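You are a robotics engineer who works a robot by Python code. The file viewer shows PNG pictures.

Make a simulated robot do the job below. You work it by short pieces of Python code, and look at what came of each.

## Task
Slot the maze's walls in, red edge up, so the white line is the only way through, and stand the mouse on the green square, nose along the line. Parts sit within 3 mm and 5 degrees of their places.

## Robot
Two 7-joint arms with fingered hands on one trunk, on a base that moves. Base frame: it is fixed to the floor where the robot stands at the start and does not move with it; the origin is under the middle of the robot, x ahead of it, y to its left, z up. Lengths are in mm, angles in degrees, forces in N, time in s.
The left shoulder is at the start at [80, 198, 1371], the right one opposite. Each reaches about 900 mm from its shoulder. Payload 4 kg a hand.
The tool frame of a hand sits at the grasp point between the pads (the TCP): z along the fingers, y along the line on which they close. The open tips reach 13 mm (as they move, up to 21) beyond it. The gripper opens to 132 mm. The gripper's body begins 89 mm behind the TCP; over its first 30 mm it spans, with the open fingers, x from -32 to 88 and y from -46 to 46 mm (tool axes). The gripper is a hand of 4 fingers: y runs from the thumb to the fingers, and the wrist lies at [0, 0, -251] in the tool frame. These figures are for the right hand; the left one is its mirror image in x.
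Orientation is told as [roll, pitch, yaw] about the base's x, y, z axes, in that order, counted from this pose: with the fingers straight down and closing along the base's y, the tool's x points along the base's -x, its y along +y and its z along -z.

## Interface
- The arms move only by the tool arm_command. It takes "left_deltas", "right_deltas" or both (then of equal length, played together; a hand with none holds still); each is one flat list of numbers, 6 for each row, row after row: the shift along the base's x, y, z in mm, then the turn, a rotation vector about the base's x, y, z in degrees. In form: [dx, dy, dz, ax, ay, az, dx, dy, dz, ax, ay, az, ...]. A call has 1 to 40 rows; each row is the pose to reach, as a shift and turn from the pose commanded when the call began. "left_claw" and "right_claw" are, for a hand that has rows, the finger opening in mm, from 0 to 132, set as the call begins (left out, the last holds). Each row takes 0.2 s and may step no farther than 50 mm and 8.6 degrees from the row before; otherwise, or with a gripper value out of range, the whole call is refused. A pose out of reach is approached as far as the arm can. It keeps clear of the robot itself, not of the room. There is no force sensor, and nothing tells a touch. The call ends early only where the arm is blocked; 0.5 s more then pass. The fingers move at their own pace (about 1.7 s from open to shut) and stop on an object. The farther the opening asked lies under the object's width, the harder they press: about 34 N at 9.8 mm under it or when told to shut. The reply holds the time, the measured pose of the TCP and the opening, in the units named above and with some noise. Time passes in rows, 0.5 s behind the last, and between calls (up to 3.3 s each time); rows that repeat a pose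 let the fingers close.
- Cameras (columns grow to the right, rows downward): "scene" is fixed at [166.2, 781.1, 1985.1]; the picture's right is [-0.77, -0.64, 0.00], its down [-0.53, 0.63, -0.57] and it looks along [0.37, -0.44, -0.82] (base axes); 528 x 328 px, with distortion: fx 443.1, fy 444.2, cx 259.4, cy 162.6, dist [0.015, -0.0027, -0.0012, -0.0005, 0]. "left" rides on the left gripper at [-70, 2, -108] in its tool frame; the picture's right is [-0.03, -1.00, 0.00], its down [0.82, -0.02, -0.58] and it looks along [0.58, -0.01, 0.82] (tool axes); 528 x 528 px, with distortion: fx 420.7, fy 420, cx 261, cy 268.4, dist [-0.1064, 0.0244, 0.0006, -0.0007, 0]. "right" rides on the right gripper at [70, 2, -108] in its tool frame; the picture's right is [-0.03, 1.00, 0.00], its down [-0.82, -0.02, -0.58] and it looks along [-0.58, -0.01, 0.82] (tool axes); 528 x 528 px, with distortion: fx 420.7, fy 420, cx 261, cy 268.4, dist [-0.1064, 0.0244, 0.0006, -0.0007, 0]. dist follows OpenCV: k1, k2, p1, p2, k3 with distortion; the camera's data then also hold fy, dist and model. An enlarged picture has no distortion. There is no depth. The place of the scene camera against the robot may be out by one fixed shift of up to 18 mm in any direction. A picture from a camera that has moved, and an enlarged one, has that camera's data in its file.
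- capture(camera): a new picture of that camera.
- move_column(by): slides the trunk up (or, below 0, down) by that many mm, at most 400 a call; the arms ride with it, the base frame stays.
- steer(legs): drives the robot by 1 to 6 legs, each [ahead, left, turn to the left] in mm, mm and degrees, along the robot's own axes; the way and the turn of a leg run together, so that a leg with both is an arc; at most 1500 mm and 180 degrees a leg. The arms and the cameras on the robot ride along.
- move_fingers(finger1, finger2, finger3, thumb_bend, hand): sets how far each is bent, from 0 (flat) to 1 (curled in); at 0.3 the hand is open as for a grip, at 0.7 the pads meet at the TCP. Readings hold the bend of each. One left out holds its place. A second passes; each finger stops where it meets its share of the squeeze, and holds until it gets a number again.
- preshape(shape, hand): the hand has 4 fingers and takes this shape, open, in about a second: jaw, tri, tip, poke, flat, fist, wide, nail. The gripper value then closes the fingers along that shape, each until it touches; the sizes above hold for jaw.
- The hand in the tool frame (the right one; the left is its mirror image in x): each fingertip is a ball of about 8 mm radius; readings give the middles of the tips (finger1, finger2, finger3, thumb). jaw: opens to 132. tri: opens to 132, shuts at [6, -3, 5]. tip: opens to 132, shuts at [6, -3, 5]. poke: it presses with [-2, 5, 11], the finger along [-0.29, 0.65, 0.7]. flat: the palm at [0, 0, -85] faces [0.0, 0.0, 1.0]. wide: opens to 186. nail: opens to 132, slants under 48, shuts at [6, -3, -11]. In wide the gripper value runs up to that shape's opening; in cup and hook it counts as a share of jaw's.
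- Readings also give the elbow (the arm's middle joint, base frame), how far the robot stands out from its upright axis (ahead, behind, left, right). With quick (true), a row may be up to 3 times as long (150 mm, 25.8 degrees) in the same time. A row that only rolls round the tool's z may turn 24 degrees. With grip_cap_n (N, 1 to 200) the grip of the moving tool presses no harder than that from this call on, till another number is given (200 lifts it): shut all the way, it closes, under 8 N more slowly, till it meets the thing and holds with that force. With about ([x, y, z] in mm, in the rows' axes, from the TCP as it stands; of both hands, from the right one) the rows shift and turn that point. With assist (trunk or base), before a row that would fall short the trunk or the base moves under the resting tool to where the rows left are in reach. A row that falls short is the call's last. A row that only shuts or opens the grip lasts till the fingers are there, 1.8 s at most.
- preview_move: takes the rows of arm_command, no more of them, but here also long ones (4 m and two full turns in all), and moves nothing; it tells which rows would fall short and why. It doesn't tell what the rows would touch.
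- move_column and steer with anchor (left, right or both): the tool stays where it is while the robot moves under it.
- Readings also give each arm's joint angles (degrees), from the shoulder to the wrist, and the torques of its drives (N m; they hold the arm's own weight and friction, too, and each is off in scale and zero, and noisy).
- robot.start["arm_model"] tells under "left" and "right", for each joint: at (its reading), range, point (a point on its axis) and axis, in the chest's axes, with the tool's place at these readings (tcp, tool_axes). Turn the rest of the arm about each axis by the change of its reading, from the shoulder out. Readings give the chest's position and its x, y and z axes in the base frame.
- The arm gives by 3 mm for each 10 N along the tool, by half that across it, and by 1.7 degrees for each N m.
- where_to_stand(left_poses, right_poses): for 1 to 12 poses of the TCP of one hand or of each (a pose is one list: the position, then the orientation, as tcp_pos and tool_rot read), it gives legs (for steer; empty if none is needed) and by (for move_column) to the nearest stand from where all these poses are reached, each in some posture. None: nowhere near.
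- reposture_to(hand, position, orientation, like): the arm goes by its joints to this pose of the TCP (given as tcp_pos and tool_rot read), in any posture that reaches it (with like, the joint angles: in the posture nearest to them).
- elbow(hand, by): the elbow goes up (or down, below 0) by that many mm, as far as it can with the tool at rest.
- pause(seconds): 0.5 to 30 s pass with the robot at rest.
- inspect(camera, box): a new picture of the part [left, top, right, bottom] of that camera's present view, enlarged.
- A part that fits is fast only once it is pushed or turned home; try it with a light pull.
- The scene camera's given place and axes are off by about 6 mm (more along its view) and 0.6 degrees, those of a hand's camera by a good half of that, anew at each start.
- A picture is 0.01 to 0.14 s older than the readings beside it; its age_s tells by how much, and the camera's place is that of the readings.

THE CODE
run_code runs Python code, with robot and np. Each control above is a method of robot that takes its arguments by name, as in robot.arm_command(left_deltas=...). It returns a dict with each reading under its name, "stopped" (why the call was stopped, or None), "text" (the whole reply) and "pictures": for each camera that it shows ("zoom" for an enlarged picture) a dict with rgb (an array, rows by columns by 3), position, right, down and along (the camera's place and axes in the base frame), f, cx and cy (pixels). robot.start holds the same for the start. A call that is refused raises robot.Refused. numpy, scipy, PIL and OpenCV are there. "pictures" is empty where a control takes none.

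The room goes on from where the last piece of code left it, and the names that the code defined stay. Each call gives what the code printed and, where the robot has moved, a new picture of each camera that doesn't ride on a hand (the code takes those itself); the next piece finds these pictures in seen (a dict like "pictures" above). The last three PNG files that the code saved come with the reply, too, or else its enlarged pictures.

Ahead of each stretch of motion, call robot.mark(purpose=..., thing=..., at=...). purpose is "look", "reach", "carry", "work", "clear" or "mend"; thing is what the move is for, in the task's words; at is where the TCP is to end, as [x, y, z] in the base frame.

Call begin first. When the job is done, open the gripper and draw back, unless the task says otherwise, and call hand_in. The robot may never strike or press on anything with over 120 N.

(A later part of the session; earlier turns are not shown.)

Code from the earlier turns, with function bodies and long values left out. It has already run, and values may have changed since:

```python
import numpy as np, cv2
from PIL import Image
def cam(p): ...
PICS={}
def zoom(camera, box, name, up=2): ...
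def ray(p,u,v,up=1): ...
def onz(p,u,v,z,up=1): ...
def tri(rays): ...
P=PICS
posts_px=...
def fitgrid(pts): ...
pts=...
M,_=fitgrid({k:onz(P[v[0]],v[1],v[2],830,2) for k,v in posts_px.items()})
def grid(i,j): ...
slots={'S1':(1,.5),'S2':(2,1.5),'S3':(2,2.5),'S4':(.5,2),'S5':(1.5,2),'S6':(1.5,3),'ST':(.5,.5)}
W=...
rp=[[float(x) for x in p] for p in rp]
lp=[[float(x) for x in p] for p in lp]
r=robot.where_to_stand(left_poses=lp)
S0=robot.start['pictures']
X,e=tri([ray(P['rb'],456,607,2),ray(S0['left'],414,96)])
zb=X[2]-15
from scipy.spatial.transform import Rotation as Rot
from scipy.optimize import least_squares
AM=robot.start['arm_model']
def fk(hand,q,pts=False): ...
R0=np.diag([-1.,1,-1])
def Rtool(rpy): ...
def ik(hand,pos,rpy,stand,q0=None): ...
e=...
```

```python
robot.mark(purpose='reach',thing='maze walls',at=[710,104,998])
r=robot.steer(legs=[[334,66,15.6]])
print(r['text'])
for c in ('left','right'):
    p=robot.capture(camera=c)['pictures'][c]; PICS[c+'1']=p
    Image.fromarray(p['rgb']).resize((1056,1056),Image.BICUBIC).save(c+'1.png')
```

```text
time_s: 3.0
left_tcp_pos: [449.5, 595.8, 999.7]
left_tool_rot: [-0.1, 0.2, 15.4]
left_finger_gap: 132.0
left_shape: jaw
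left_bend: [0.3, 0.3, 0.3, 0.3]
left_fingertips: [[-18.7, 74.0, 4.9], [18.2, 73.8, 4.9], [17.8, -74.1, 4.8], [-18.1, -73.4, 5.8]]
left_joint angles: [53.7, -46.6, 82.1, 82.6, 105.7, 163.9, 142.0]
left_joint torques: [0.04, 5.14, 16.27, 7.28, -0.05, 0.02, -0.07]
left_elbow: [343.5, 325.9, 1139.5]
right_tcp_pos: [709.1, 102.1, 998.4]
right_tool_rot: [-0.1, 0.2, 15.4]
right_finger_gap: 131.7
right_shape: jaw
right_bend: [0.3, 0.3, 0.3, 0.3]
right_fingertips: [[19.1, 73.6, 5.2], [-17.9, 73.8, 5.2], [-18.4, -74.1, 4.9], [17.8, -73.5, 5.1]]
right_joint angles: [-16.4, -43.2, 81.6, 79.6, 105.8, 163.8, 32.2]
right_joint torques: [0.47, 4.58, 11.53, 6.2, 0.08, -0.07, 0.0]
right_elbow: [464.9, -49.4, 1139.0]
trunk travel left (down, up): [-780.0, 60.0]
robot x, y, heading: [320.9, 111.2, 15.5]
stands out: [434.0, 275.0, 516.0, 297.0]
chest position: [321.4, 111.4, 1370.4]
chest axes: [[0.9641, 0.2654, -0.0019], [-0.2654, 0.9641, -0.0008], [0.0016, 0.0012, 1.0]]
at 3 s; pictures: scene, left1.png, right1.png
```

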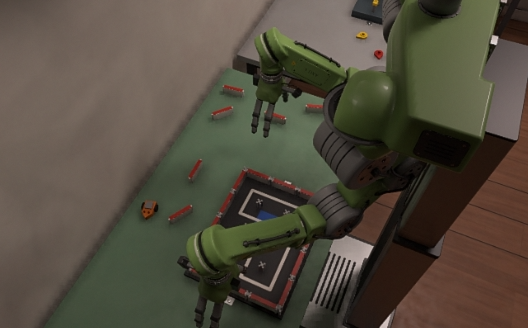

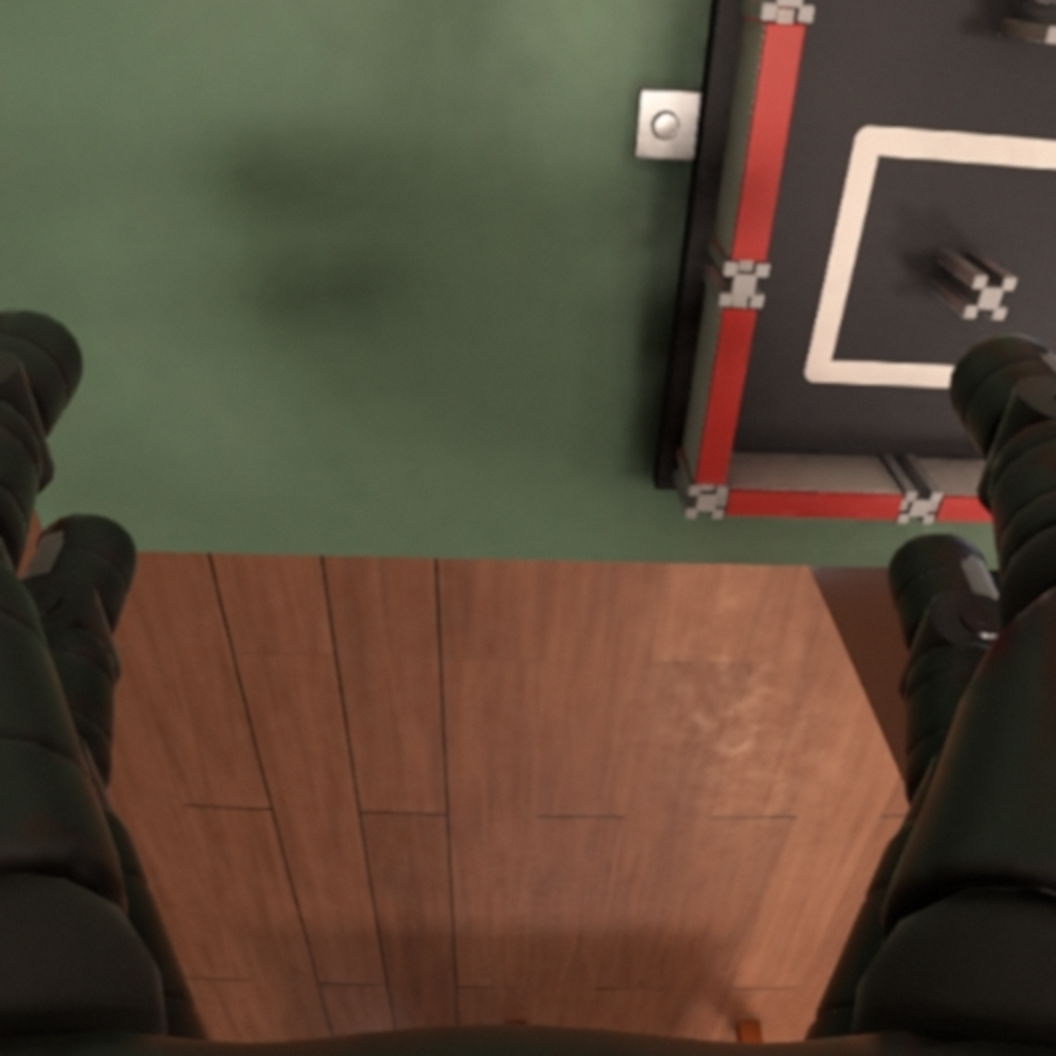

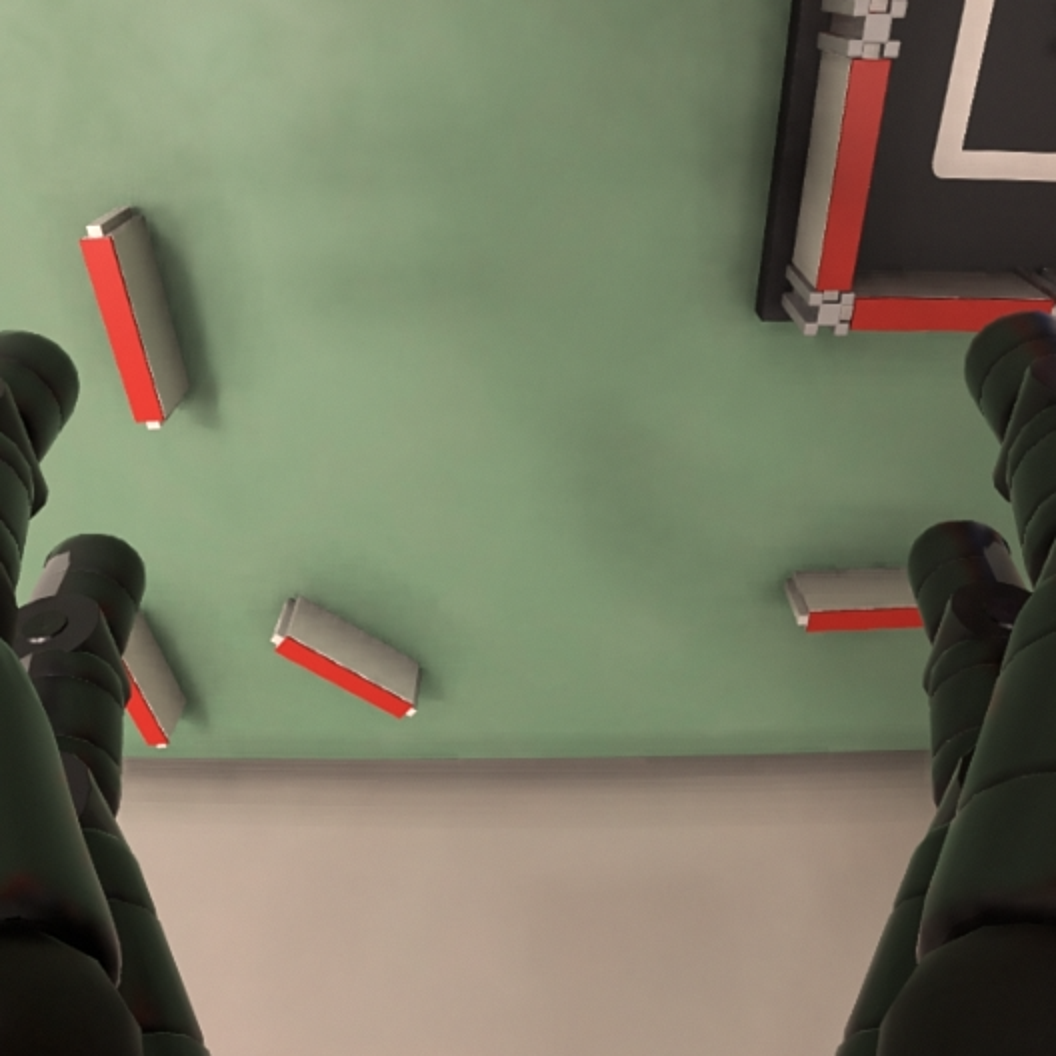

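```python
np.set_printoptions(precision=2,suppress=True)
for i in range(6):
    r=robot.capture(camera='right'); p=r['pictures']['right']
    print(p['position'],np.round(p['along'],4).tolist(),np.round(p['right'],4).tolist(), r.get('right_tcp_pos'), list(r.keys()) if i==0 else '')
zoom('right',[370,110,458,198],'r1a')
zoom('left',[445,100,528,183],'l1a')
zoom('left',[328,98,416,186],'l1b')
```

```text
[ 641.2   85.4 1107. ] [0.5578, 0.1393, -0.8182] [-0.2424, 0.9702, 0.0] None ['stopped', 'text', 'taken', 'pictures']
[ 641.2   85.4 1107. ] [0.5578, 0.1393, -0.8182] [-0.2424, 0.9702, 0.0] None 
[ 641.2   85.4 1107. ] [0.5578, 0.1393, -0.8182] [-0.2424, 0.9702, 0.0] None 
[ 641.2   85.4 1107. ] [0.5578, 0.1393, -0.8182] [-0.2424, 0.9702, 0.0] None 
[ 641.2   85.4 1107. ] [0.5578, 0.1393, -0.8182] [-0.2424, 0.9702, 0.0] None 
[ 641.2   85.4 1107. ] [0.5578, 0.1393, -0.8182] [-0.2424, 0.9702, 0.0] None 
r1a 5.56 times; it has an f, cx and cy of its own 2338.9 -612.6 921.4 (528, 528, 3)
l1a 5.54 times; it has an f, cx and cy of its own 2332.3 -1047.1 1005.0 (528, 528, 3)
l1b 5.66 times; it has an f, cx and cy of its own 2379.5 -380.6 998.4 (528, 528, 3)
at 3 s; pictures: r1a.png, l1a.png, l1b.png
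```

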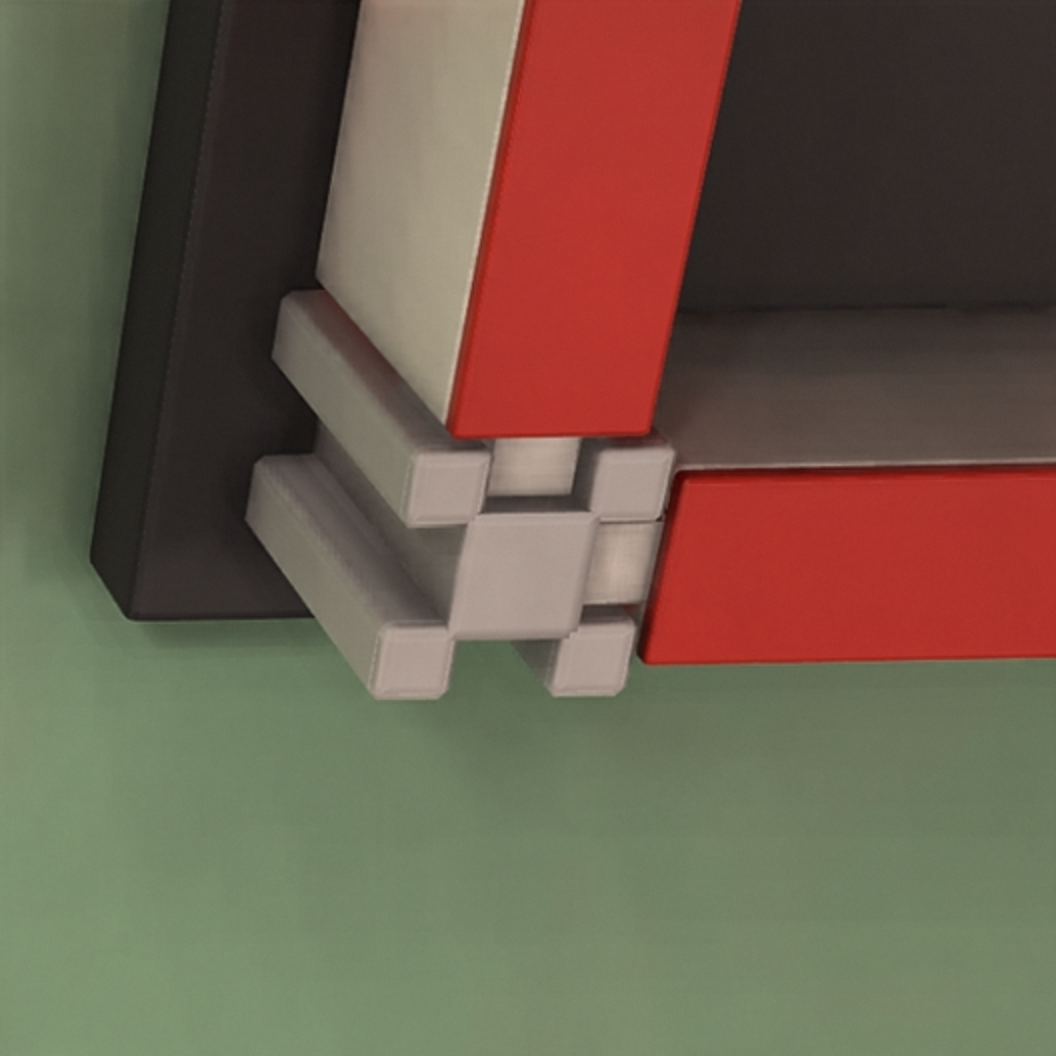

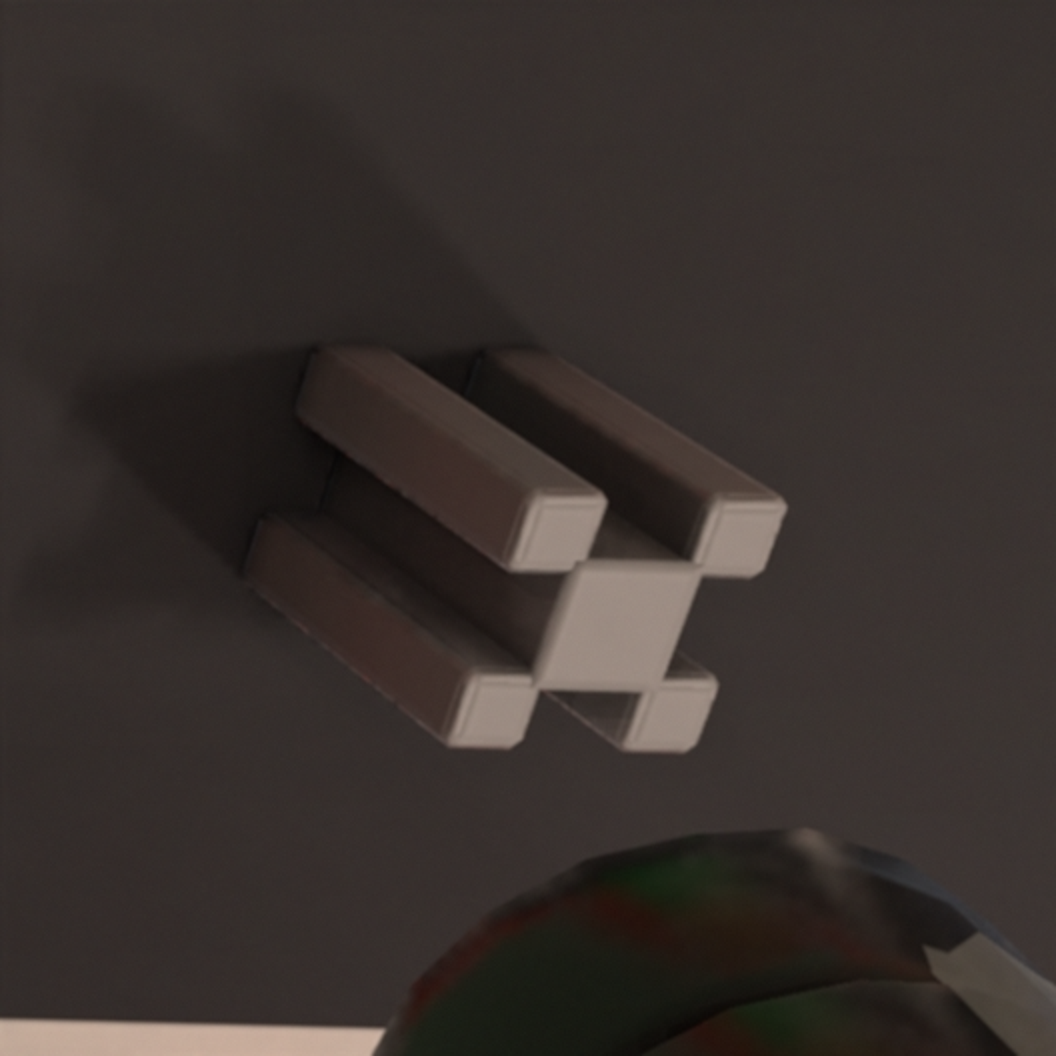

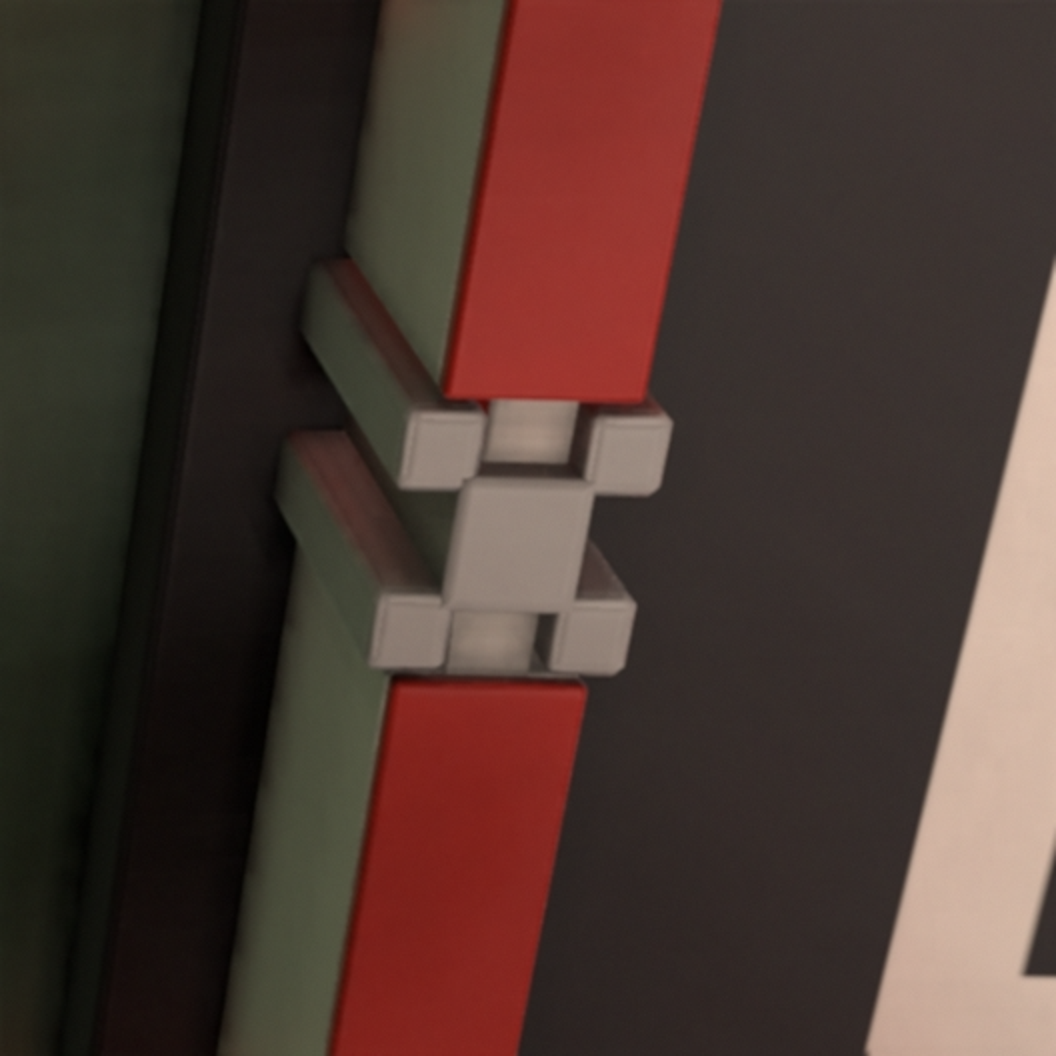

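```python
nn=np.array([np.cos(np.radians(15.6)),np.sin(np.radians(15.6)),0]); tt=np.array([-nn[1],nn[0],0])
def nt(X): return np.array([X@nn,X@tt,X[2]])
print('post(2,0) left cam vs scene',tri([ray(P['l1b'],519,543,2),ray(P['m5'],638,464,2)]))
print('post(2,1) left cam vs scene',tri([ray(P['l1a'],617,626,2),ray(P['m5'],803,115,2)]))
print('post(0,4) right cam vs scene',tri([ray(P['r1a'],524,576,2),ray(P['m1'],288,76,2)]))
for name,L in [('r1a',[(412,450),(490,450),(482,523),(405,525),(594,447),(673,447),(664,518),(378,625),(455,625),(445,698),(370,697),(552,695),(624,693),(634,620),(472,513),(598,513),(578,635),(449,638),(495,440),(578,440),(573,494),(488,495),(448,436),(653,434),(676,475),(641,663)]),
 ('l1b',[(411,409),(488,409),(478,490),(399,489),(591,417),(672,417),(659,496),(582,495),(378,597),(448,597),(442,669),(368,668),(557,601),(636,601),(624,674),(548,672),(490,403),(579,403),(570,463),(483,461),(443,398),(646,402),(390,684),(587,688)])]:
    for u,v in L: print(name,(u,v),nt(onz(P[name],u,v,831,2)))
zoom('right',[25,95,145,220],'r1b')
zoom('right',[128,280,216,368],'r1d')
zoom('right',[380,255,468,343],'r1e')
```

```text
post(2,0) left cam vs scene (array([444.42, 500.18, 801.23]), [np.float64(5.133078237423094), np.float64(5.133078237422954)])
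post(2,1) left cam vs scene (array([469.71, 408.34, 798.98]), [np.float64(1.9711025864602847), np.float64(1.9711025864602523)])
post(0,4) right cam vs scene (array([707.79, 209.18, 835.19]), [np.float64(3.7437034531204505), np.float64(3.743703453120471)])
r1a (412, 450) [735.58   4.84 831.  ]
r1a (490, 450) [735.71   9.48 831.  ]
r1a (482, 523) [740.16   9.82 831.  ]
r1a (405, 525) [740.15   5.21 831.  ]
r1a (594, 447) [735.7   15.65 831.  ]
r1a (673, 447) [735.83  20.36 831.  ]
r1a (664, 518) [740.15  20.7  831.  ]
r1a (378, 625) [746.36   4.64 831.  ]
r1a (455, 625) [746.49   9.33 831.  ]
r1a (445, 698) [751.14   9.54 831.  ]
r1a (370, 697) [750.95   4.92 831.  ]
r1a (552, 695) [751.12  16.09 831.  ]
r1a (624, 693) [751.12  20.49 831.  ]
r1a (634, 620) [746.47  20.17 831.  ]
r1a (472, 513) [739.53   9.1  831.  ]
r1a (598, 513) [739.73  16.67 831.  ]
r1a (578, 635) [747.33  16.94 831.  ]
r1a (449, 638) [747.3    9.11 831.  ]
r1a (495, 440) [735.11   9.67 831.  ]
r1a (578, 440) [735.25  14.61 831.  ]
r1a (573, 494) [738.53  14.95 831.  ]
r1a (488, 495) [738.45   9.86 831.  ]
r1a (448, 436) [734.79   6.83 831.  ]
r1a (653, 434) [735.01  19.01 831.  ]
r1a (676, 475) [737.53  20.88 831.  ]
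r1a (641, 663) [749.22  21.15 831.  ]
l1b (411, 409) [580.6  383.48 831.  ]
l1b (488, 409) [580.69 379.06 831.  ]
l1b (478, 490) [576.03 378.83 831.  ]
l1b (399, 489) [576.   383.42 831.  ]
l1b (591, 417) [580.36 373.06 831.  ]
l1b (672, 417) [580.45 368.41 831.  ]
l1b (659, 496) [575.9  368.27 831.  ]
l1b (582, 495) [575.87 372.75 831.  ]
l1b (378, 597) [569.64 383.62 831.  ]
l1b (448, 597) [569.72 379.51 831.  ]
l1b (442, 669) [565.4  379.13 831.  ]
l1b (368, 668) [565.37 383.53 831.  ]
l1b (557, 601) [569.61 373.06 831.  ]
l1b (636, 601) [569.71 368.42 831.  ]
l1b (624, 674) [565.31 368.29 831.  ]
l1b (548, 672) [565.34 372.82 831.  ]
l1b (490, 403) [581.03 379.   831.  ]
l1b (579, 403) [581.14 373.9  831.  ]
l1b (570, 463) [577.7  373.78 831.  ]
l1b (483, 461) [577.71 378.83 831.  ]
l1b (443, 398) [581.26 381.75 831.  ]
l1b (646, 402) [581.27 370.06 831.  ]
l1b (390, 684) [564.42 382.07 831.  ]
l1b (587, 688) [564.42 370.32 831.  ]
r1b 3.94 times; it has an f, cx and cy of its own 1657.6 983.6 720.7 (528, 528, 3)
r1d 5.86 times; it has an f, cx and cy of its own 2467.4 792.1 -67.4 (528, 528, 3)
r1e 5.67 times; it has an f, cx and cy of its own 2384.0 -681.0 85.3 (528, 528, 3)
at 3 s; pictures: r1b.png, r1d.png, r1e.png
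```

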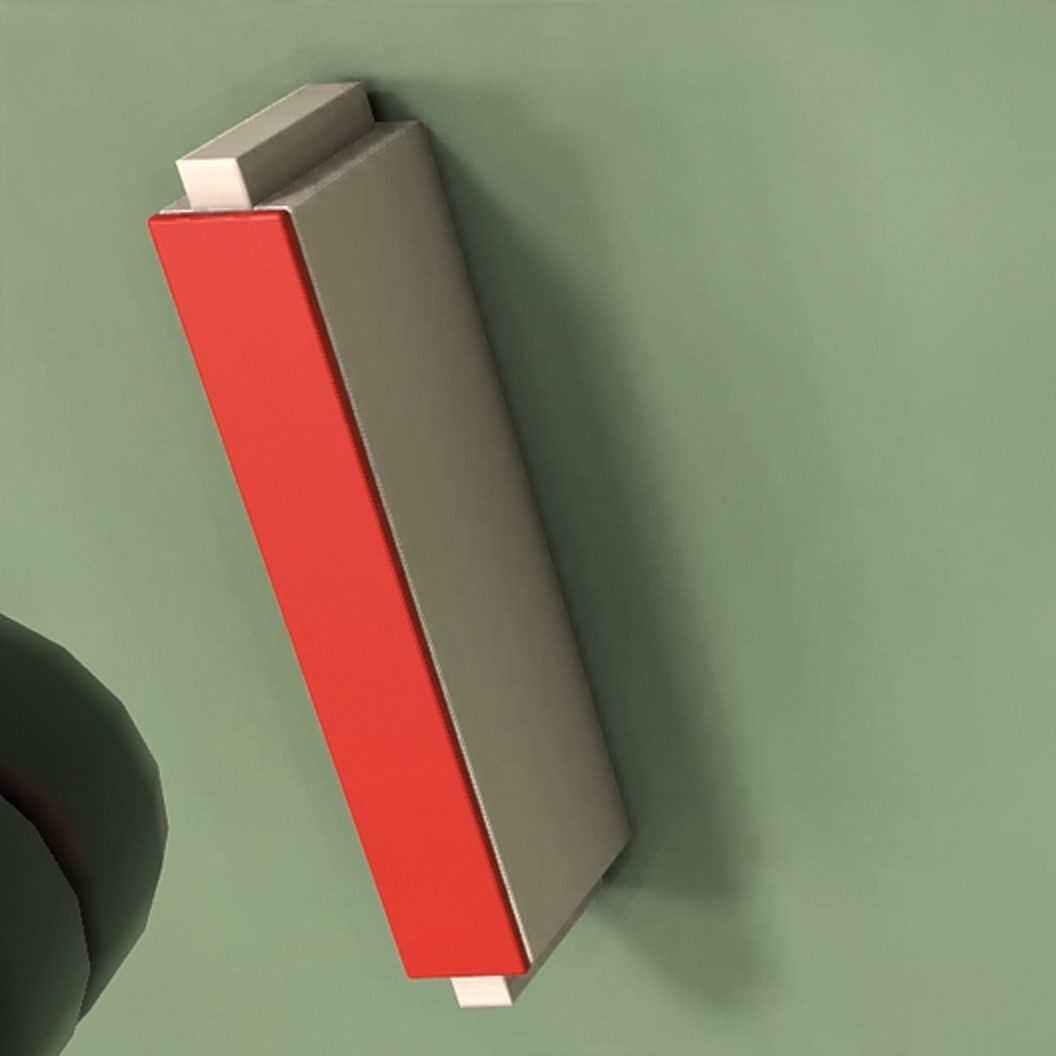

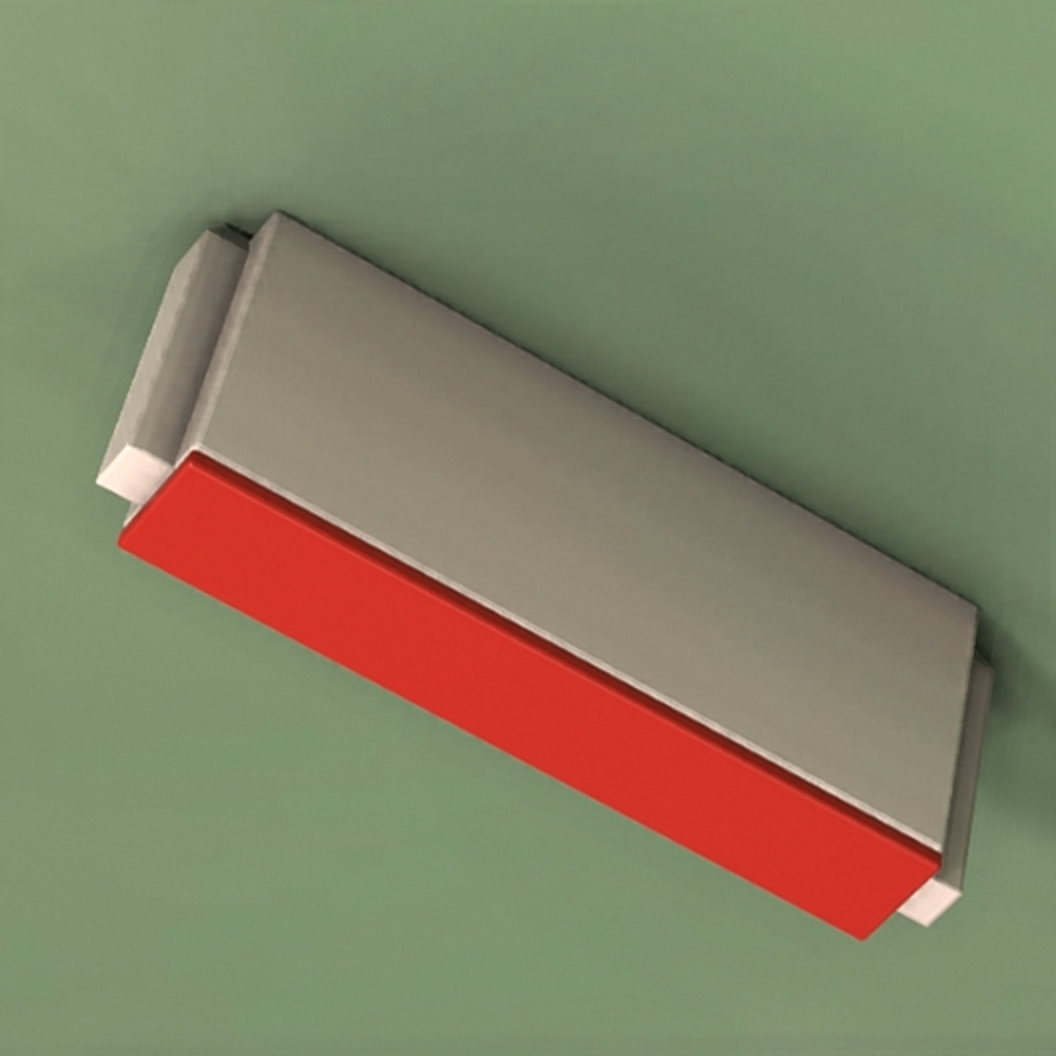

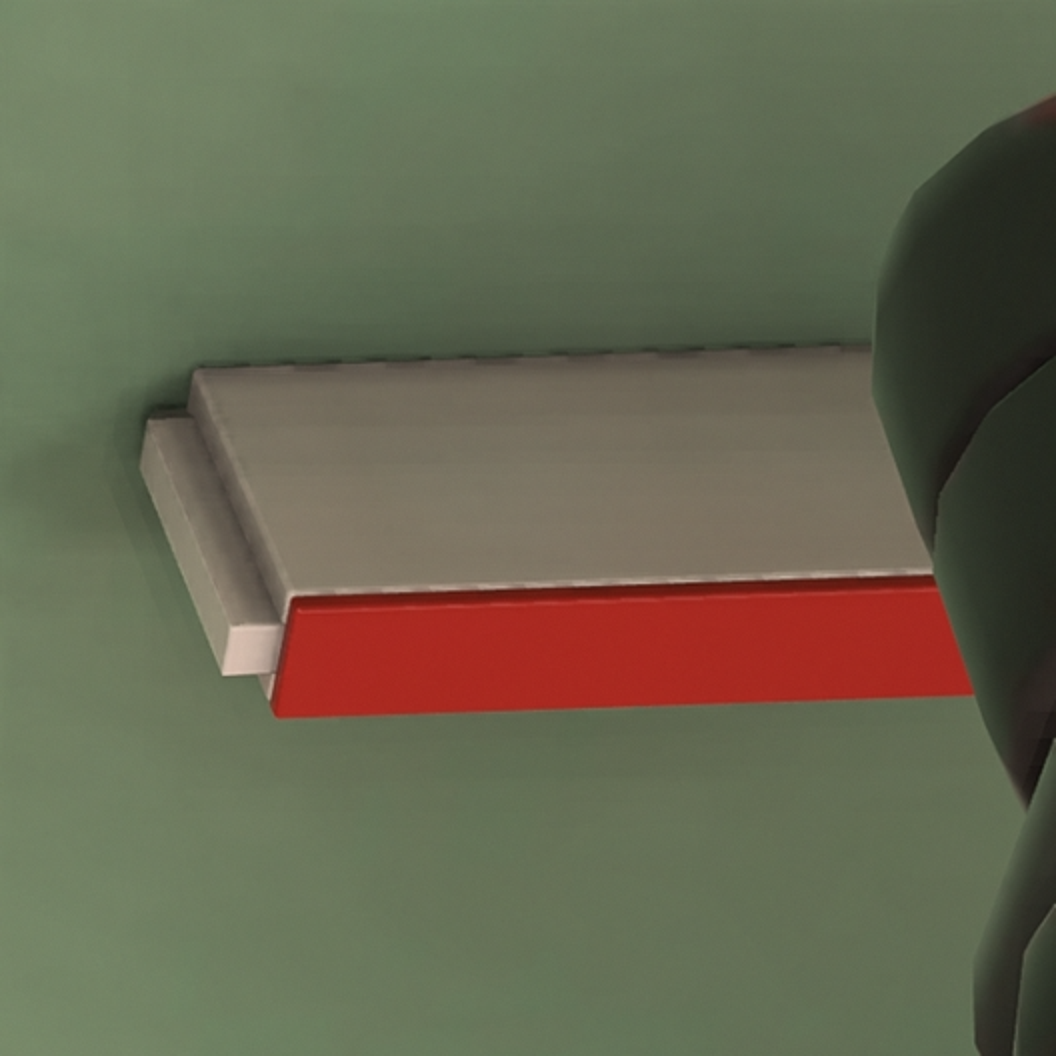

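```python
import time
src=r'''
import numpy as np, cv2
from scipy.spatial.transform import Rotation as Rot
from scipy.optimize import least_squares
from PIL import Image
def rv(v): return cv2.Rodrigues(np.radians(np.array(v,float)))[0]
def Rz(a): return rv([0,0,a])
def campose(p):
    R=np.array([p['right'],p['down'],p['along']],float).T
    U,_,V=np.linalg.svd(R); return U@V,np.array(p['position'],float)
def px2n(p,uv):
    uv=np.array(uv,float).reshape(-1,2)
    if 'dist' in p:
        K=np.array([[p['f'],0,p['cx']],[0,p['fy'],p['cy']],[0,0,1]])
        return cv2.undistortPointsIter(uv[:,None,:],K,np.array(p['dist']),None,None,(3,30,1e-9))[:,0,:]
    return (uv-[p['cx'],p['cy']])/p['f']
def n2px(p,n):
    n=np.array(n,float).reshape(-1,2)
    if 'dist' in p:
        k1,k2,p1,p2,k3=p['dist']; x,y=n.T; r2=x*x+y*y; g=1+k1*r2+k2*r2*r2+k3*r2**3
        return np.c_[(x*g+2*p1*x*y+p2*(r2+2*x*x))*p['f']+p['cx'],(y*g+p1*(r2+2*y*y)+2*p2*x*y)*p['fy']+p['cy']]
    return n*p['f']+[p['cx'],p['cy']]
def projn(Rt,X):
    R,t=Rt; Y=(np.array(X,float).reshape(-1,3)-t)@R; return Y[:,:2]/Y[:,2:3],Y[:,2]
BOX=np.array([[a,b,c] for a in(-.5,.5) for b in(-.5,.5) for c in(-1,0)])
def hulldist(n8,pts):
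    h=cv2.convexHull(n8.astype(np.float32),returnPoints=False,clockwise=False)[:,0]
    A=n8[h]; E=np.roll(A,-1,0)-A; N=np.c_[E[:,1],-E[:,0]]/(np.linalg.norm(E,axis=1)[:,None]+1e-12)
    return ((pts@N.T)-(A*N).sum(1)).max(1)
def redblobs(p,minarea=150,npts=70,thr=0.36):
    im=p['rgb'].astype(np.float32); up=2
    im=cv2.resize(im,None,fx=up,fy=up,interpolation=cv2.INTER_LINEAR)
    R,G,B=im[...,0],im[...,1],im[...,2]
    m=(((R-G)/(R+G+15)>thr)&(np.abs(G-B)<0.22*R+4)&(R>45)).astype(np.uint8)
    m=cv2.morphologyEx(m,cv2.MORPH_OPEN,np.ones((3,3),np.uint8))
    out=[]
    for c in cv2.findContours(m,cv2.RETR_EXTERNAL,cv2.CHAIN_APPROX_NONE)[0]:
        if cv2.contourArea(c)<minarea*up*up: continue
        c=c[:,0,:].astype(float); cen=c.mean(0)
        ok=(c[:,0]>4)&(c[:,1]>4)&(c[:,0]<m.shape[1]-5)&(c[:,1]<m.shape[0]-5)
        c=c[ok]
        if len(c)<20: continue
        c=c[np.linspace(0,len(c)-1,npts).astype(int)]
        out.append((px2n(p,(c+.5)/up-.5),px2n(p,(cen+.5)/up-.5)[0]))
    return out
'''
open('lib.py','w').write(src); exec(src)
for n in ['r1a','l1b','r1b','rw3','m1','w1']:
    print(n,[(len(b[0]),np.round(b[1],3)) for b in redblobs(P[n])])
t0=time.time()
def grab(camera,box,name):
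    z=robot.inspect(camera=camera,box=[int(b) for b in box])['pictures']['zoom']; PICS[name]=z; return z
grab('right',[395,15,525,170],'r1f'); grab('right',[40,300,128,388],'r1c')
grab('left',[340,0,470,135],'l1c'); grab('left',[330,140,470,275],'l1d'); grab('left',[400,200,500,290],'l1e')
print(time.time()-t0)
```

```text
r1a [(70, array([ 0.45, -0.27])), (70, array([ 0.39, -0.35]))]
l1b [(70, array([ 0.26, -0.24])), (70, array([ 0.28, -0.38]))]
r1b [(70, array([-0.49, -0.26]))]
rw3 [(70, array([0.14, 0.61])), (70, array([0.32, 0.58])), (70, array([0.17, 0.43]))]
m1 [(70, array([0.12, 0.16])), (70, array([-0.1 ,  0.14])), (70, array([0.14, 0.11])), (70, array([-0.07,  0.09])), (70, array([0.12, 0.07])), (70, array([0.06, 0.05])), (70, array([-0.05,  0.04])), (70, array([-0.  ,  0.03]))]
w1 [(70, array([ 0.04, -0.11])), (70, array([-0.08, -0.12])), (70, array([-0.06, -0.17]))]
5.533393383026123
at 3 s; pictures: 040_zoom.png, 041_zoom.png, 042_zoom.png
```

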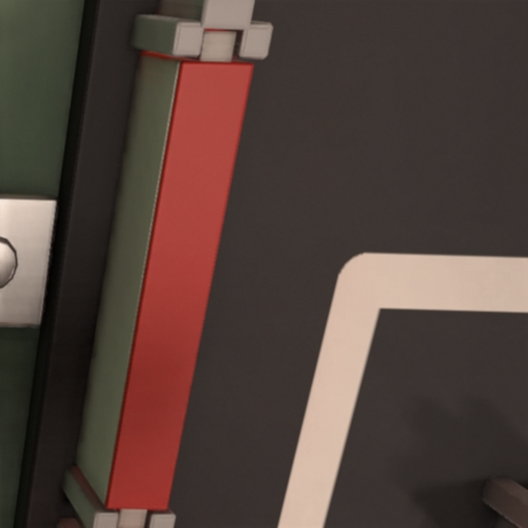

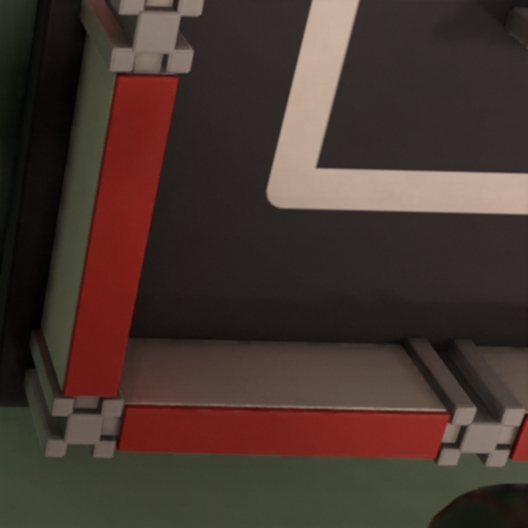

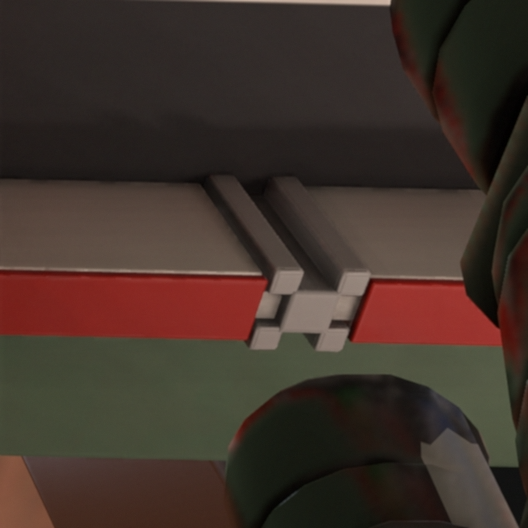

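```python
src2=r'''
class BA:
    def __init__(s):
        s.v={}; s.pr={}; s.obs=[]; s.pobs=[]; s.shotcam={}
    def add(s,k,val,sig=None,mean=None):
        s.v[k]=np.array(val,float).reshape(-1)
        if sig is not None: s.pr[k]=(s.v[k].copy() if mean is None else np.array(mean,float),np.array(sig,float)*np.ones(len(s.v[k])))
    def cam(s,shot,v=None):
        v=v or s.v; c,(R,t)=s.shotcam[shot]
        m=v['cam_'+c]; R2=R@rv(m[3:]); t2=t+R@m[:3]
        if 'n_'+shot in v:
            e=v['n_'+shot]; R2=rv(e[3:])@R2; t2=t2+e[:3]
        return R2,t2
    def shot(s,shot,c,p,sig=(.5,.5,.5,.1,.1,.1)):
        s.shotcam[shot]=(c,campose(p))
        if c!='scene': s.add('n_'+shot,np.zeros(6),sig)
    def gridp(s,i,j,v=None):
        v=v or s.v; x,y,a,z,pit=v['maze']
        return np.array([x,y,z])+Rz(a)@np.array([-(i-1.5)*pit,-(j-2)*pit,0])
    def pose(s,name,v=None):
        v=v or s.v
        if isinstance(name,tuple):
            return Rz(v['maze'][2]+(90 if name[0]==int(name[0]) else 0)),s.gridp(*name,v)
        w=v[name]
        if len(w)==3: return Rz(w[2]),np.array([w[0],w[1],v['ztop'][0]])
        return Rz(w[5])@rv([w[3],w[4],0]),w[:3]
    def box(s,name,v=None):
        v=v or s.v; R,t=s.pose(name,v); return (BOX*v['dim'])@R.T+t
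    def addpic(s,shot,p,names,tol=14,**kw):
        Rt=s.cam(shot); n=0
        for pts,cen in redblobs(p,**kw):
            best=None
            for nm in names:
                n8,d=projn(Rt,s.box(nm))
                if d.min()<10: continue
                e=np.abs(hulldist(n8,pts)).mean()*d.mean()
                if best is None or e<best[0]: best=(e,nm)
            if best and best[0]<tol: s.obs.append((shot,best[1],pts,p['f'])); n+=1
        return n
    def res(s,o,v=None,cams=None):
        shot,nm,pts,f=o
        n8,d=projn(cams[shot] if cams else s.cam(shot,v),s.box(nm,v))
        return hulldist(n8,pts),d.mean()
    def solve(s,free=None,fs=1.0,it=25,verbose=False):
        keys=[k for k in s.v if free is None or k in free]
        idx={};n=0
        for k in keys: idx[k]=slice(n,n+len(s.v[k])); n+=len(s.v[k])
        def deps(o):
            shot,nm=o[0],o[1]
            return [k for k in ['cam_'+s.shotcam[shot][0],'n_'+shot,'dim']+(['maze'] if isinstance(nm,tuple) else [nm,'ztop']) if k in idx]
        for _ in range(it):
            H=np.zeros((n,n)); g=np.zeros(n)
            for o in s.obs:
                dk=deps(o)
                if not dk: continue
                r0=s.res(o)[0]*o[3]; cols=[];J=[]
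                for k in dk:
                    for i in range(len(s.v[k])):
                        old=s.v[k][i]; s.v[k][i]=old+1e-3
                        J.append((s.res(o)[0]*o[3]-r0)/1e-3); s.v[k][i]=old; cols.append(idx[k].start+i)
                J=np.array(J).T; c=max(fs,1.5*np.median(np.abs(r0)))
                w=1/(1+(r0/c)**2)**2/ (1.5**2)
                H[np.ix_(cols,cols)]+=J.T@(J*w[:,None]); g[cols]+=J.T@(w*r0)
            for k,(m,sg) in s.pr.items():
                if k in idx:
                    ii=np.arange(idx[k].start,idx[k].stop); H[ii,ii]+=1/sg**2; g[ii]+=(s.v[k]-m)/sg**2
            H+=np.eye(n)*1e-6
            dx=-np.linalg.solve(H,g)
            for k in keys: s.v[k]+=dx[idx[k]]
            if np.abs(dx).max()<0.004: break
        C=np.sqrt(np.diag(np.linalg.inv(H))); s.sd={k:C[idx[k]] for k in keys}
    def report(s,keys=None,shots=None):
        for k in (keys or s.v): print(k,np.round(s.v[k],2),'+-',np.round(s.sd.get(k,0),2))
        d={}
        for o in s.obs:
            if shots is None or o[0] in shots:
                r=s.res(o)[0]*o[3]; d.setdefault(o[0],[]).append('%s:%.1f'%(o[1],np.median(np.abs(r))))
        for k,x in d.items(): print(k,' '.join(x))
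'''
open('lib2.py','w').write(src2); exec(src2)
OUTER=[(i+.5,j) for i in range(3) for j in (0,4)]+[(i,j+.5) for i in (0,3) for j in range(4)]
ba=BA()
ba.add('cam_scene',np.zeros(6),[10,10,12,.6,.6,.6]); ba.add('cam_right',np.zeros(6),[2.5]*3+[.35]*3); ba.add('cam_left',np.zeros(6),[2.5]*3+[.35]*3)
c=grid(1.5,2); ba.add('maze',[c[0],c[1],15.6,831,88.8],[50,50,5,20,5]); ba.add('dim',[71.6,11.7,1.3],[3,2,.5]); ba.add('ztop',[820],20)
for k,w in W.items(): ba.add(k,w,[50,50,10])
ba.shot('sc','scene',P['m1']); ba.shot('R0','right',P['rw1']); ba.shot('R1','right',P['r1a']); ba.shot('L1','left',P['l1a'])
names=list(W)+OUTER
for sh,pl in [('sc',['m1','m2','m3','m5','w1','w2']),('R0',['rw1','rw2','rw3']),('R1',['r1a','r1b','r1d','r1e','r1f','r1c']),('L1',['l1b','l1c','l1d','l1e'])]:
    for n in pl: print(n,ba.addpic(sh,P[n],names),end='; ')
t0=time.time(); ba.solve(); print(time.time()-t0); ba.report()
```

```text
m1 8; m2 7; m3 5; m5 5; w1 3; w2 2; rw1 1; rw2 1; rw3 3; r1a 2; r1b 1; r1d 1; r1e 1; r1f 2; r1c 1; l1b 2; l1c 1; l1d 3; l1e 2; 5.5387818813323975
cam_scene [-16.07 -22.69 -34.97  -0.8   -0.02   0.18] +- [2.47 2.36 4.05 0.07 0.11 0.11]
cam_right [ 2.75  8.04 -0.72 -0.37 -0.14 -0.28] +- [2.17 1.93 1.88 0.1  0.11 0.13]
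cam_left [ 2.92  4.85 12.37  0.18 -0.67 -0.33] +- [1.83 1.74 1.73 0.16 0.14 0.15]
maze [541.79 356.13  15.35 831.45  90.98] +- [1.72 1.71 0.14 2.03 0.32]
dim [90.06 11.09 -1.31] +- [0.34 0.06 0.09]
ztop [819.77] +- [2.01]
A [ 696.58 -163.55   34.  ] +- [2.52 2.69 0.22]
B [788.04 -31.67  16.23] +- [2.41 2.45 0.16]
C [988.28 -33.63  21.31] +- [2.88 2.68 0.19]
D [950.4   67.27  64.71] +- [2.63 2.47 0.19]
E [850.7  322.24 106.85] +- [2.18 2.06 0.25]
F [772.91 447.41  75.37] +- [2.   2.18 0.49]
n_R0 [-0.13  0.52 -0.12  0.09  0.03  0.07] +- [0.48 0.48 0.46 0.08 0.08 0.07]
n_R1 [ 0.48 -0.3   0.33 -0.09 -0.09 -0.06] +- [0.47 0.47 0.46 0.08 0.08 0.07]
n_L1 [-0.39 -0.24 -0.29  0.06  0.   -0.01] +- [0.49 0.5  0.5  0.1  0.1  0.1 ]
sc (3, 2.5):1.2 (0, 1.5):0.3 (3, 3.5):0.5 (0, 2.5):0.4 (2.5, 4):1.6 (1.5, 4):1.0 (0, 3.5):0.5 (0.5, 4):0.9 (2.5, 0):1.4 (3, 0.5):0.8 (1.5, 0):0.4 (0.5, 0):0.3 (3, 1.5):1.2 (0, 0.5):0.4 (3, 2.5):1.4 (0, 1.5):0.2 F:0.2 (0, 2.5):0.3 (0, 3.5):0.7 E:0.9 (2.5, 0):0.2 (3, 0.5):0.2 (1.5, 0):0.4 (0.5, 0):0.3 (0, 0.5):0.1 B:0.7 D:0.2 C:0.2 B:0.4 A:0.4
R0 A:0.6 B:0.6 C:0.2 D:0.1 B:0.3
R1 (0, 3.5):2.9 (0.5, 4):3.1 B:1.3 D:1.1 E:0.7 (0, 3.5):1.0 (0.5, 4):1.6 C:0.4
L1 (2.5, 0):1.7 (1.5, 0):1.5 (1.5, 0):1.3 (3, 0.5):0.7 (3, 0.5):1.8 (2.5, 0):1.0 (3, 1.5):1.9 (3, 0.5):2.0
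at 3 s; pictures: none, as the robot has not moved
```

```python
def reset():
    for k,(m,sg) in ba.pr.items(): ba.v[k]=m.copy()
reset()
allk=list(ba.v)
for fs in (200,50,20,8):
    ba.solve(free=[k for k in allk if k!='dim'],fs=fs,it=10)
for fs in (8,3,1.5): ba.solve(fs=fs,it=10)
ba.report()
```

```text
cam_scene [-14.44 -20.52 -30.97  -0.71  -0.1    0.18] +- [2.37 2.26 3.73 0.06 0.1  0.11]
cam_right [ 3.22  8.2  -1.07 -0.37 -0.11 -0.27] +- [2.16 1.93 1.87 0.09 0.11 0.13]
cam_left [ 4.06  4.59 12.45  0.13 -0.68 -0.36] +- [1.77 1.73 1.73 0.16 0.14 0.15]
maze [542.02 356.03  15.39 833.72  90.66] +- [1.71 1.71 0.14 2.   0.3 ]
dim [89.65 10.98  1.51] +- [0.32 0.06 0.09]
ztop [821.76] +- [1.97]
A [ 713.12 -151.37   33.94] +- [2.49 2.54 0.2 ]
B [804.37 -26.16  16.26] +- [2.43 2.41 0.15]
C [987.9  -32.89  21.29] +- [2.87 2.63 0.19]
D [957.47  83.58  64.72] +- [2.62 2.41 0.19]
E [850.4  322.68 106.76] +- [2.18 2.05 0.23]
F [773.44 450.33  75.46] +- [1.98 1.99 0.44]
n_R0 [-0.22  0.48 -0.24  0.09  0.02  0.08] +- [0.48 0.48 0.47 0.08 0.08 0.07]
n_R1 [ 0.55 -0.22  0.46 -0.1  -0.08 -0.06] +- [0.47 0.47 0.46 0.08 0.08 0.07]
n_L1 [-0.37 -0.28 -0.3   0.06  0.01 -0.01] +- [0.49 0.49 0.5  0.1  0.1  0.1 ]
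sc (3, 2.5):1.1 (0, 1.5):0.3 (3, 3.5):0.5 (0, 2.5):0.4 (2.5, 4):1.7 (1.5, 4):1.0 (0, 3.5):0.5 (0.5, 4):0.8 (2.5, 0):1.4 (3, 0.5):0.7 (1.5, 0):0.4 (0.5, 0):0.3 (3, 1.5):1.2 (0, 0.5):0.4 (3, 2.5):1.3 (0, 1.5):0.2 F:0.2 (0, 2.5):0.2 (0, 3.5):0.6 E:0.7 (2.5, 0):0.2 (3, 0.5):0.2 (1.5, 0):0.4 (0.5, 0):0.2 (0, 0.5):0.1 B:0.6 D:0.3 C:0.3 B:0.4 A:0.5
R0 A:0.4 B:0.7 C:0.2 D:0.2 B:0.3
R1 (0, 3.5):3.0 (0.5, 4):3.3 B:1.0 D:1.0 E:0.7 (0, 3.5):1.1 (0.5, 4):1.7 C:0.3
L1 (2.5, 0):1.6 (1.5, 0):1.5 (1.5, 0):1.3 (3, 0.5):0.6 (3, 0.5):1.9 (2.5, 0):1.0 (3, 1.5):2.0 (3, 0.5):2.2
at 3 s; pictures: none, as the robot has not moved
```

```python
src2=src2.replace("(BOX*v['dim'])","(BOX*v['dimo' if isinstance(name,tuple) else 'dim'])").replace("'n_'+shot,'dim']+(['maze']","'n_'+shot]+(['maze','dimo']").replace("[nm,'ztop']","[nm,'ztop','dim']")
exec(src2); open('lib2.py','w').write(src2); ba.__class__=BA
ba.add('dimo',[72,12,1.3],[.5,1,.5]); ba.add('dim',[71.6,11.5,1.3],[.5,1,.5]); reset()
allk=list(ba.v)
for fs in (200,50,20,8):
    ba.solve(free=[k for k in allk if k not in('dim','dimo')],fs=fs,it=10)
ba.report()
def overlay(p,Rt,boxes,name,up=2,extra=None):
    im=cv2.resize(p['rgb'],None,fx=up,fy=up,interpolation=cv2.INTER_CUBIC).copy()
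    for B in boxes:
        n,d=projn(Rt,B)
        if d.min()<5 or np.abs(n).max()>1.2: continue
        u=(n2px(p,n)+.5)*up-.5
        for a in range(8):
            for b in (1,2,4):
                if not a&b: cv2.line(im,tuple(np.round(u[a]*16).astype(int).tolist()),tuple(np.round(u[a|b]*16).astype(int).tolist()),(0,255,255),1,cv2.LINE_AA,4)
    if extra is not None:
        for q in extra: cv2.circle(im,tuple(np.round((q+.5)*up-.5).astype(int).tolist()),2,(255,255,0),-1)
    Image.fromarray(im).save(name+'.png')
for sh,n in [('R1','r1f'),('sc','m1'),('L1','l1d')]:
    overlay(P[n],ba.cam(sh),[ba.box(k) for k in names],'o_'+n,extra=np.vstack([n2px(P[n],b[0]) for b in redblobs(P[n])]))
```

```text
cam_scene [ -0.69   7.   -11.86   0.04  -0.49  -0.47] +- [1.72 1.91 1.83 0.04 0.04 0.07]
cam_right [ 20.57   6.96 -17.79  -0.24   0.14  -0.94] +- [1.58 1.77 1.77 0.08 0.09 0.09]
cam_left [ 20.17 -19.89   9.64  -6.99  -4.48   0.3 ] +- [1.61 1.66 1.71 0.12 0.12 0.12]
maze [526.09 363.58  16.19 850.09  87.76] +- [1.6  1.57 0.07 1.78 0.05]
dim [71.6 11.5  1.3] +- 0
ztop [838.23] +- [1.8]
A [ 692.18 -136.33   34.73] +- [1.84 1.67 0.17]
B [778.77  -9.47  16.99] +- [1.76 1.67 0.11]
C [975.18  -8.34  22.56] +- [1.79 1.77 0.15]
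D [932.05  95.34  65.86] +- [1.72 1.72 0.14]
E [829.04 328.69 107.96] +- [1.62 1.67 0.16]
F [751.03 465.18  76.45] +- [1.61 1.69 0.42]
n_R0 [ 0.4  -0.98  0.33  0.01 -0.06  0.03] +- [0.43 0.46 0.45 0.07 0.07 0.07]
n_R1 [-1.02  1.59  0.41 -0.05  0.03  0.04] +- [0.43 0.45 0.44 0.07 0.07 0.07]
n_L1 [ 0.64 -0.65 -0.77  0.11  0.63 -0.23] +- [0.49 0.49 0.5  0.1  0.1  0.1 ]
dimo [72.  12.   1.3] +- 0
sc (3, 2.5):1.9 (0, 1.5):1.1 (3, 3.5):1.3 (0, 2.5):1.1 (2.5, 4):2.0 (1.5, 4):1.2 (0, 3.5):1.1 (0.5, 4):1.1 (2.5, 0):2.1 (3, 0.5):1.9 (1.5, 0):1.2 (0.5, 0):1.2 (3, 1.5):2.1 (0, 0.5):1.2 (3, 2.5):2.1 (0, 1.5):1.1 F:0.7 (0, 2.5):1.1 (0, 3.5):1.0 E:0.6 (2.5, 0):1.5 (3, 0.5):0.8 (1.5, 0):1.0 (0.5, 0):1.3 (0, 0.5):0.5 B:0.7 D:0.7 C:0.6 B:0.7 A:0.9
R0 A:0.4 B:0.7 C:0.7 D:0.4 B:0.6
R1 (0, 3.5):2.5 (0.5, 4):2.4 B:0.4 D:0.3 E:0.4 (0, 3.5):1.7 (0.5, 4):1.3 C:0.7
L1 (2.5, 0):4.0 (1.5, 0):7.3 (1.5, 0):7.7 (3, 0.5):13.7 (3, 0.5):2.9 (2.5, 0):8.7 (3, 1.5):26.2 (3, 0.5):2.9
at 3 s; pictures: o_r1f.png, o_m1.png, o_l1d.png
```

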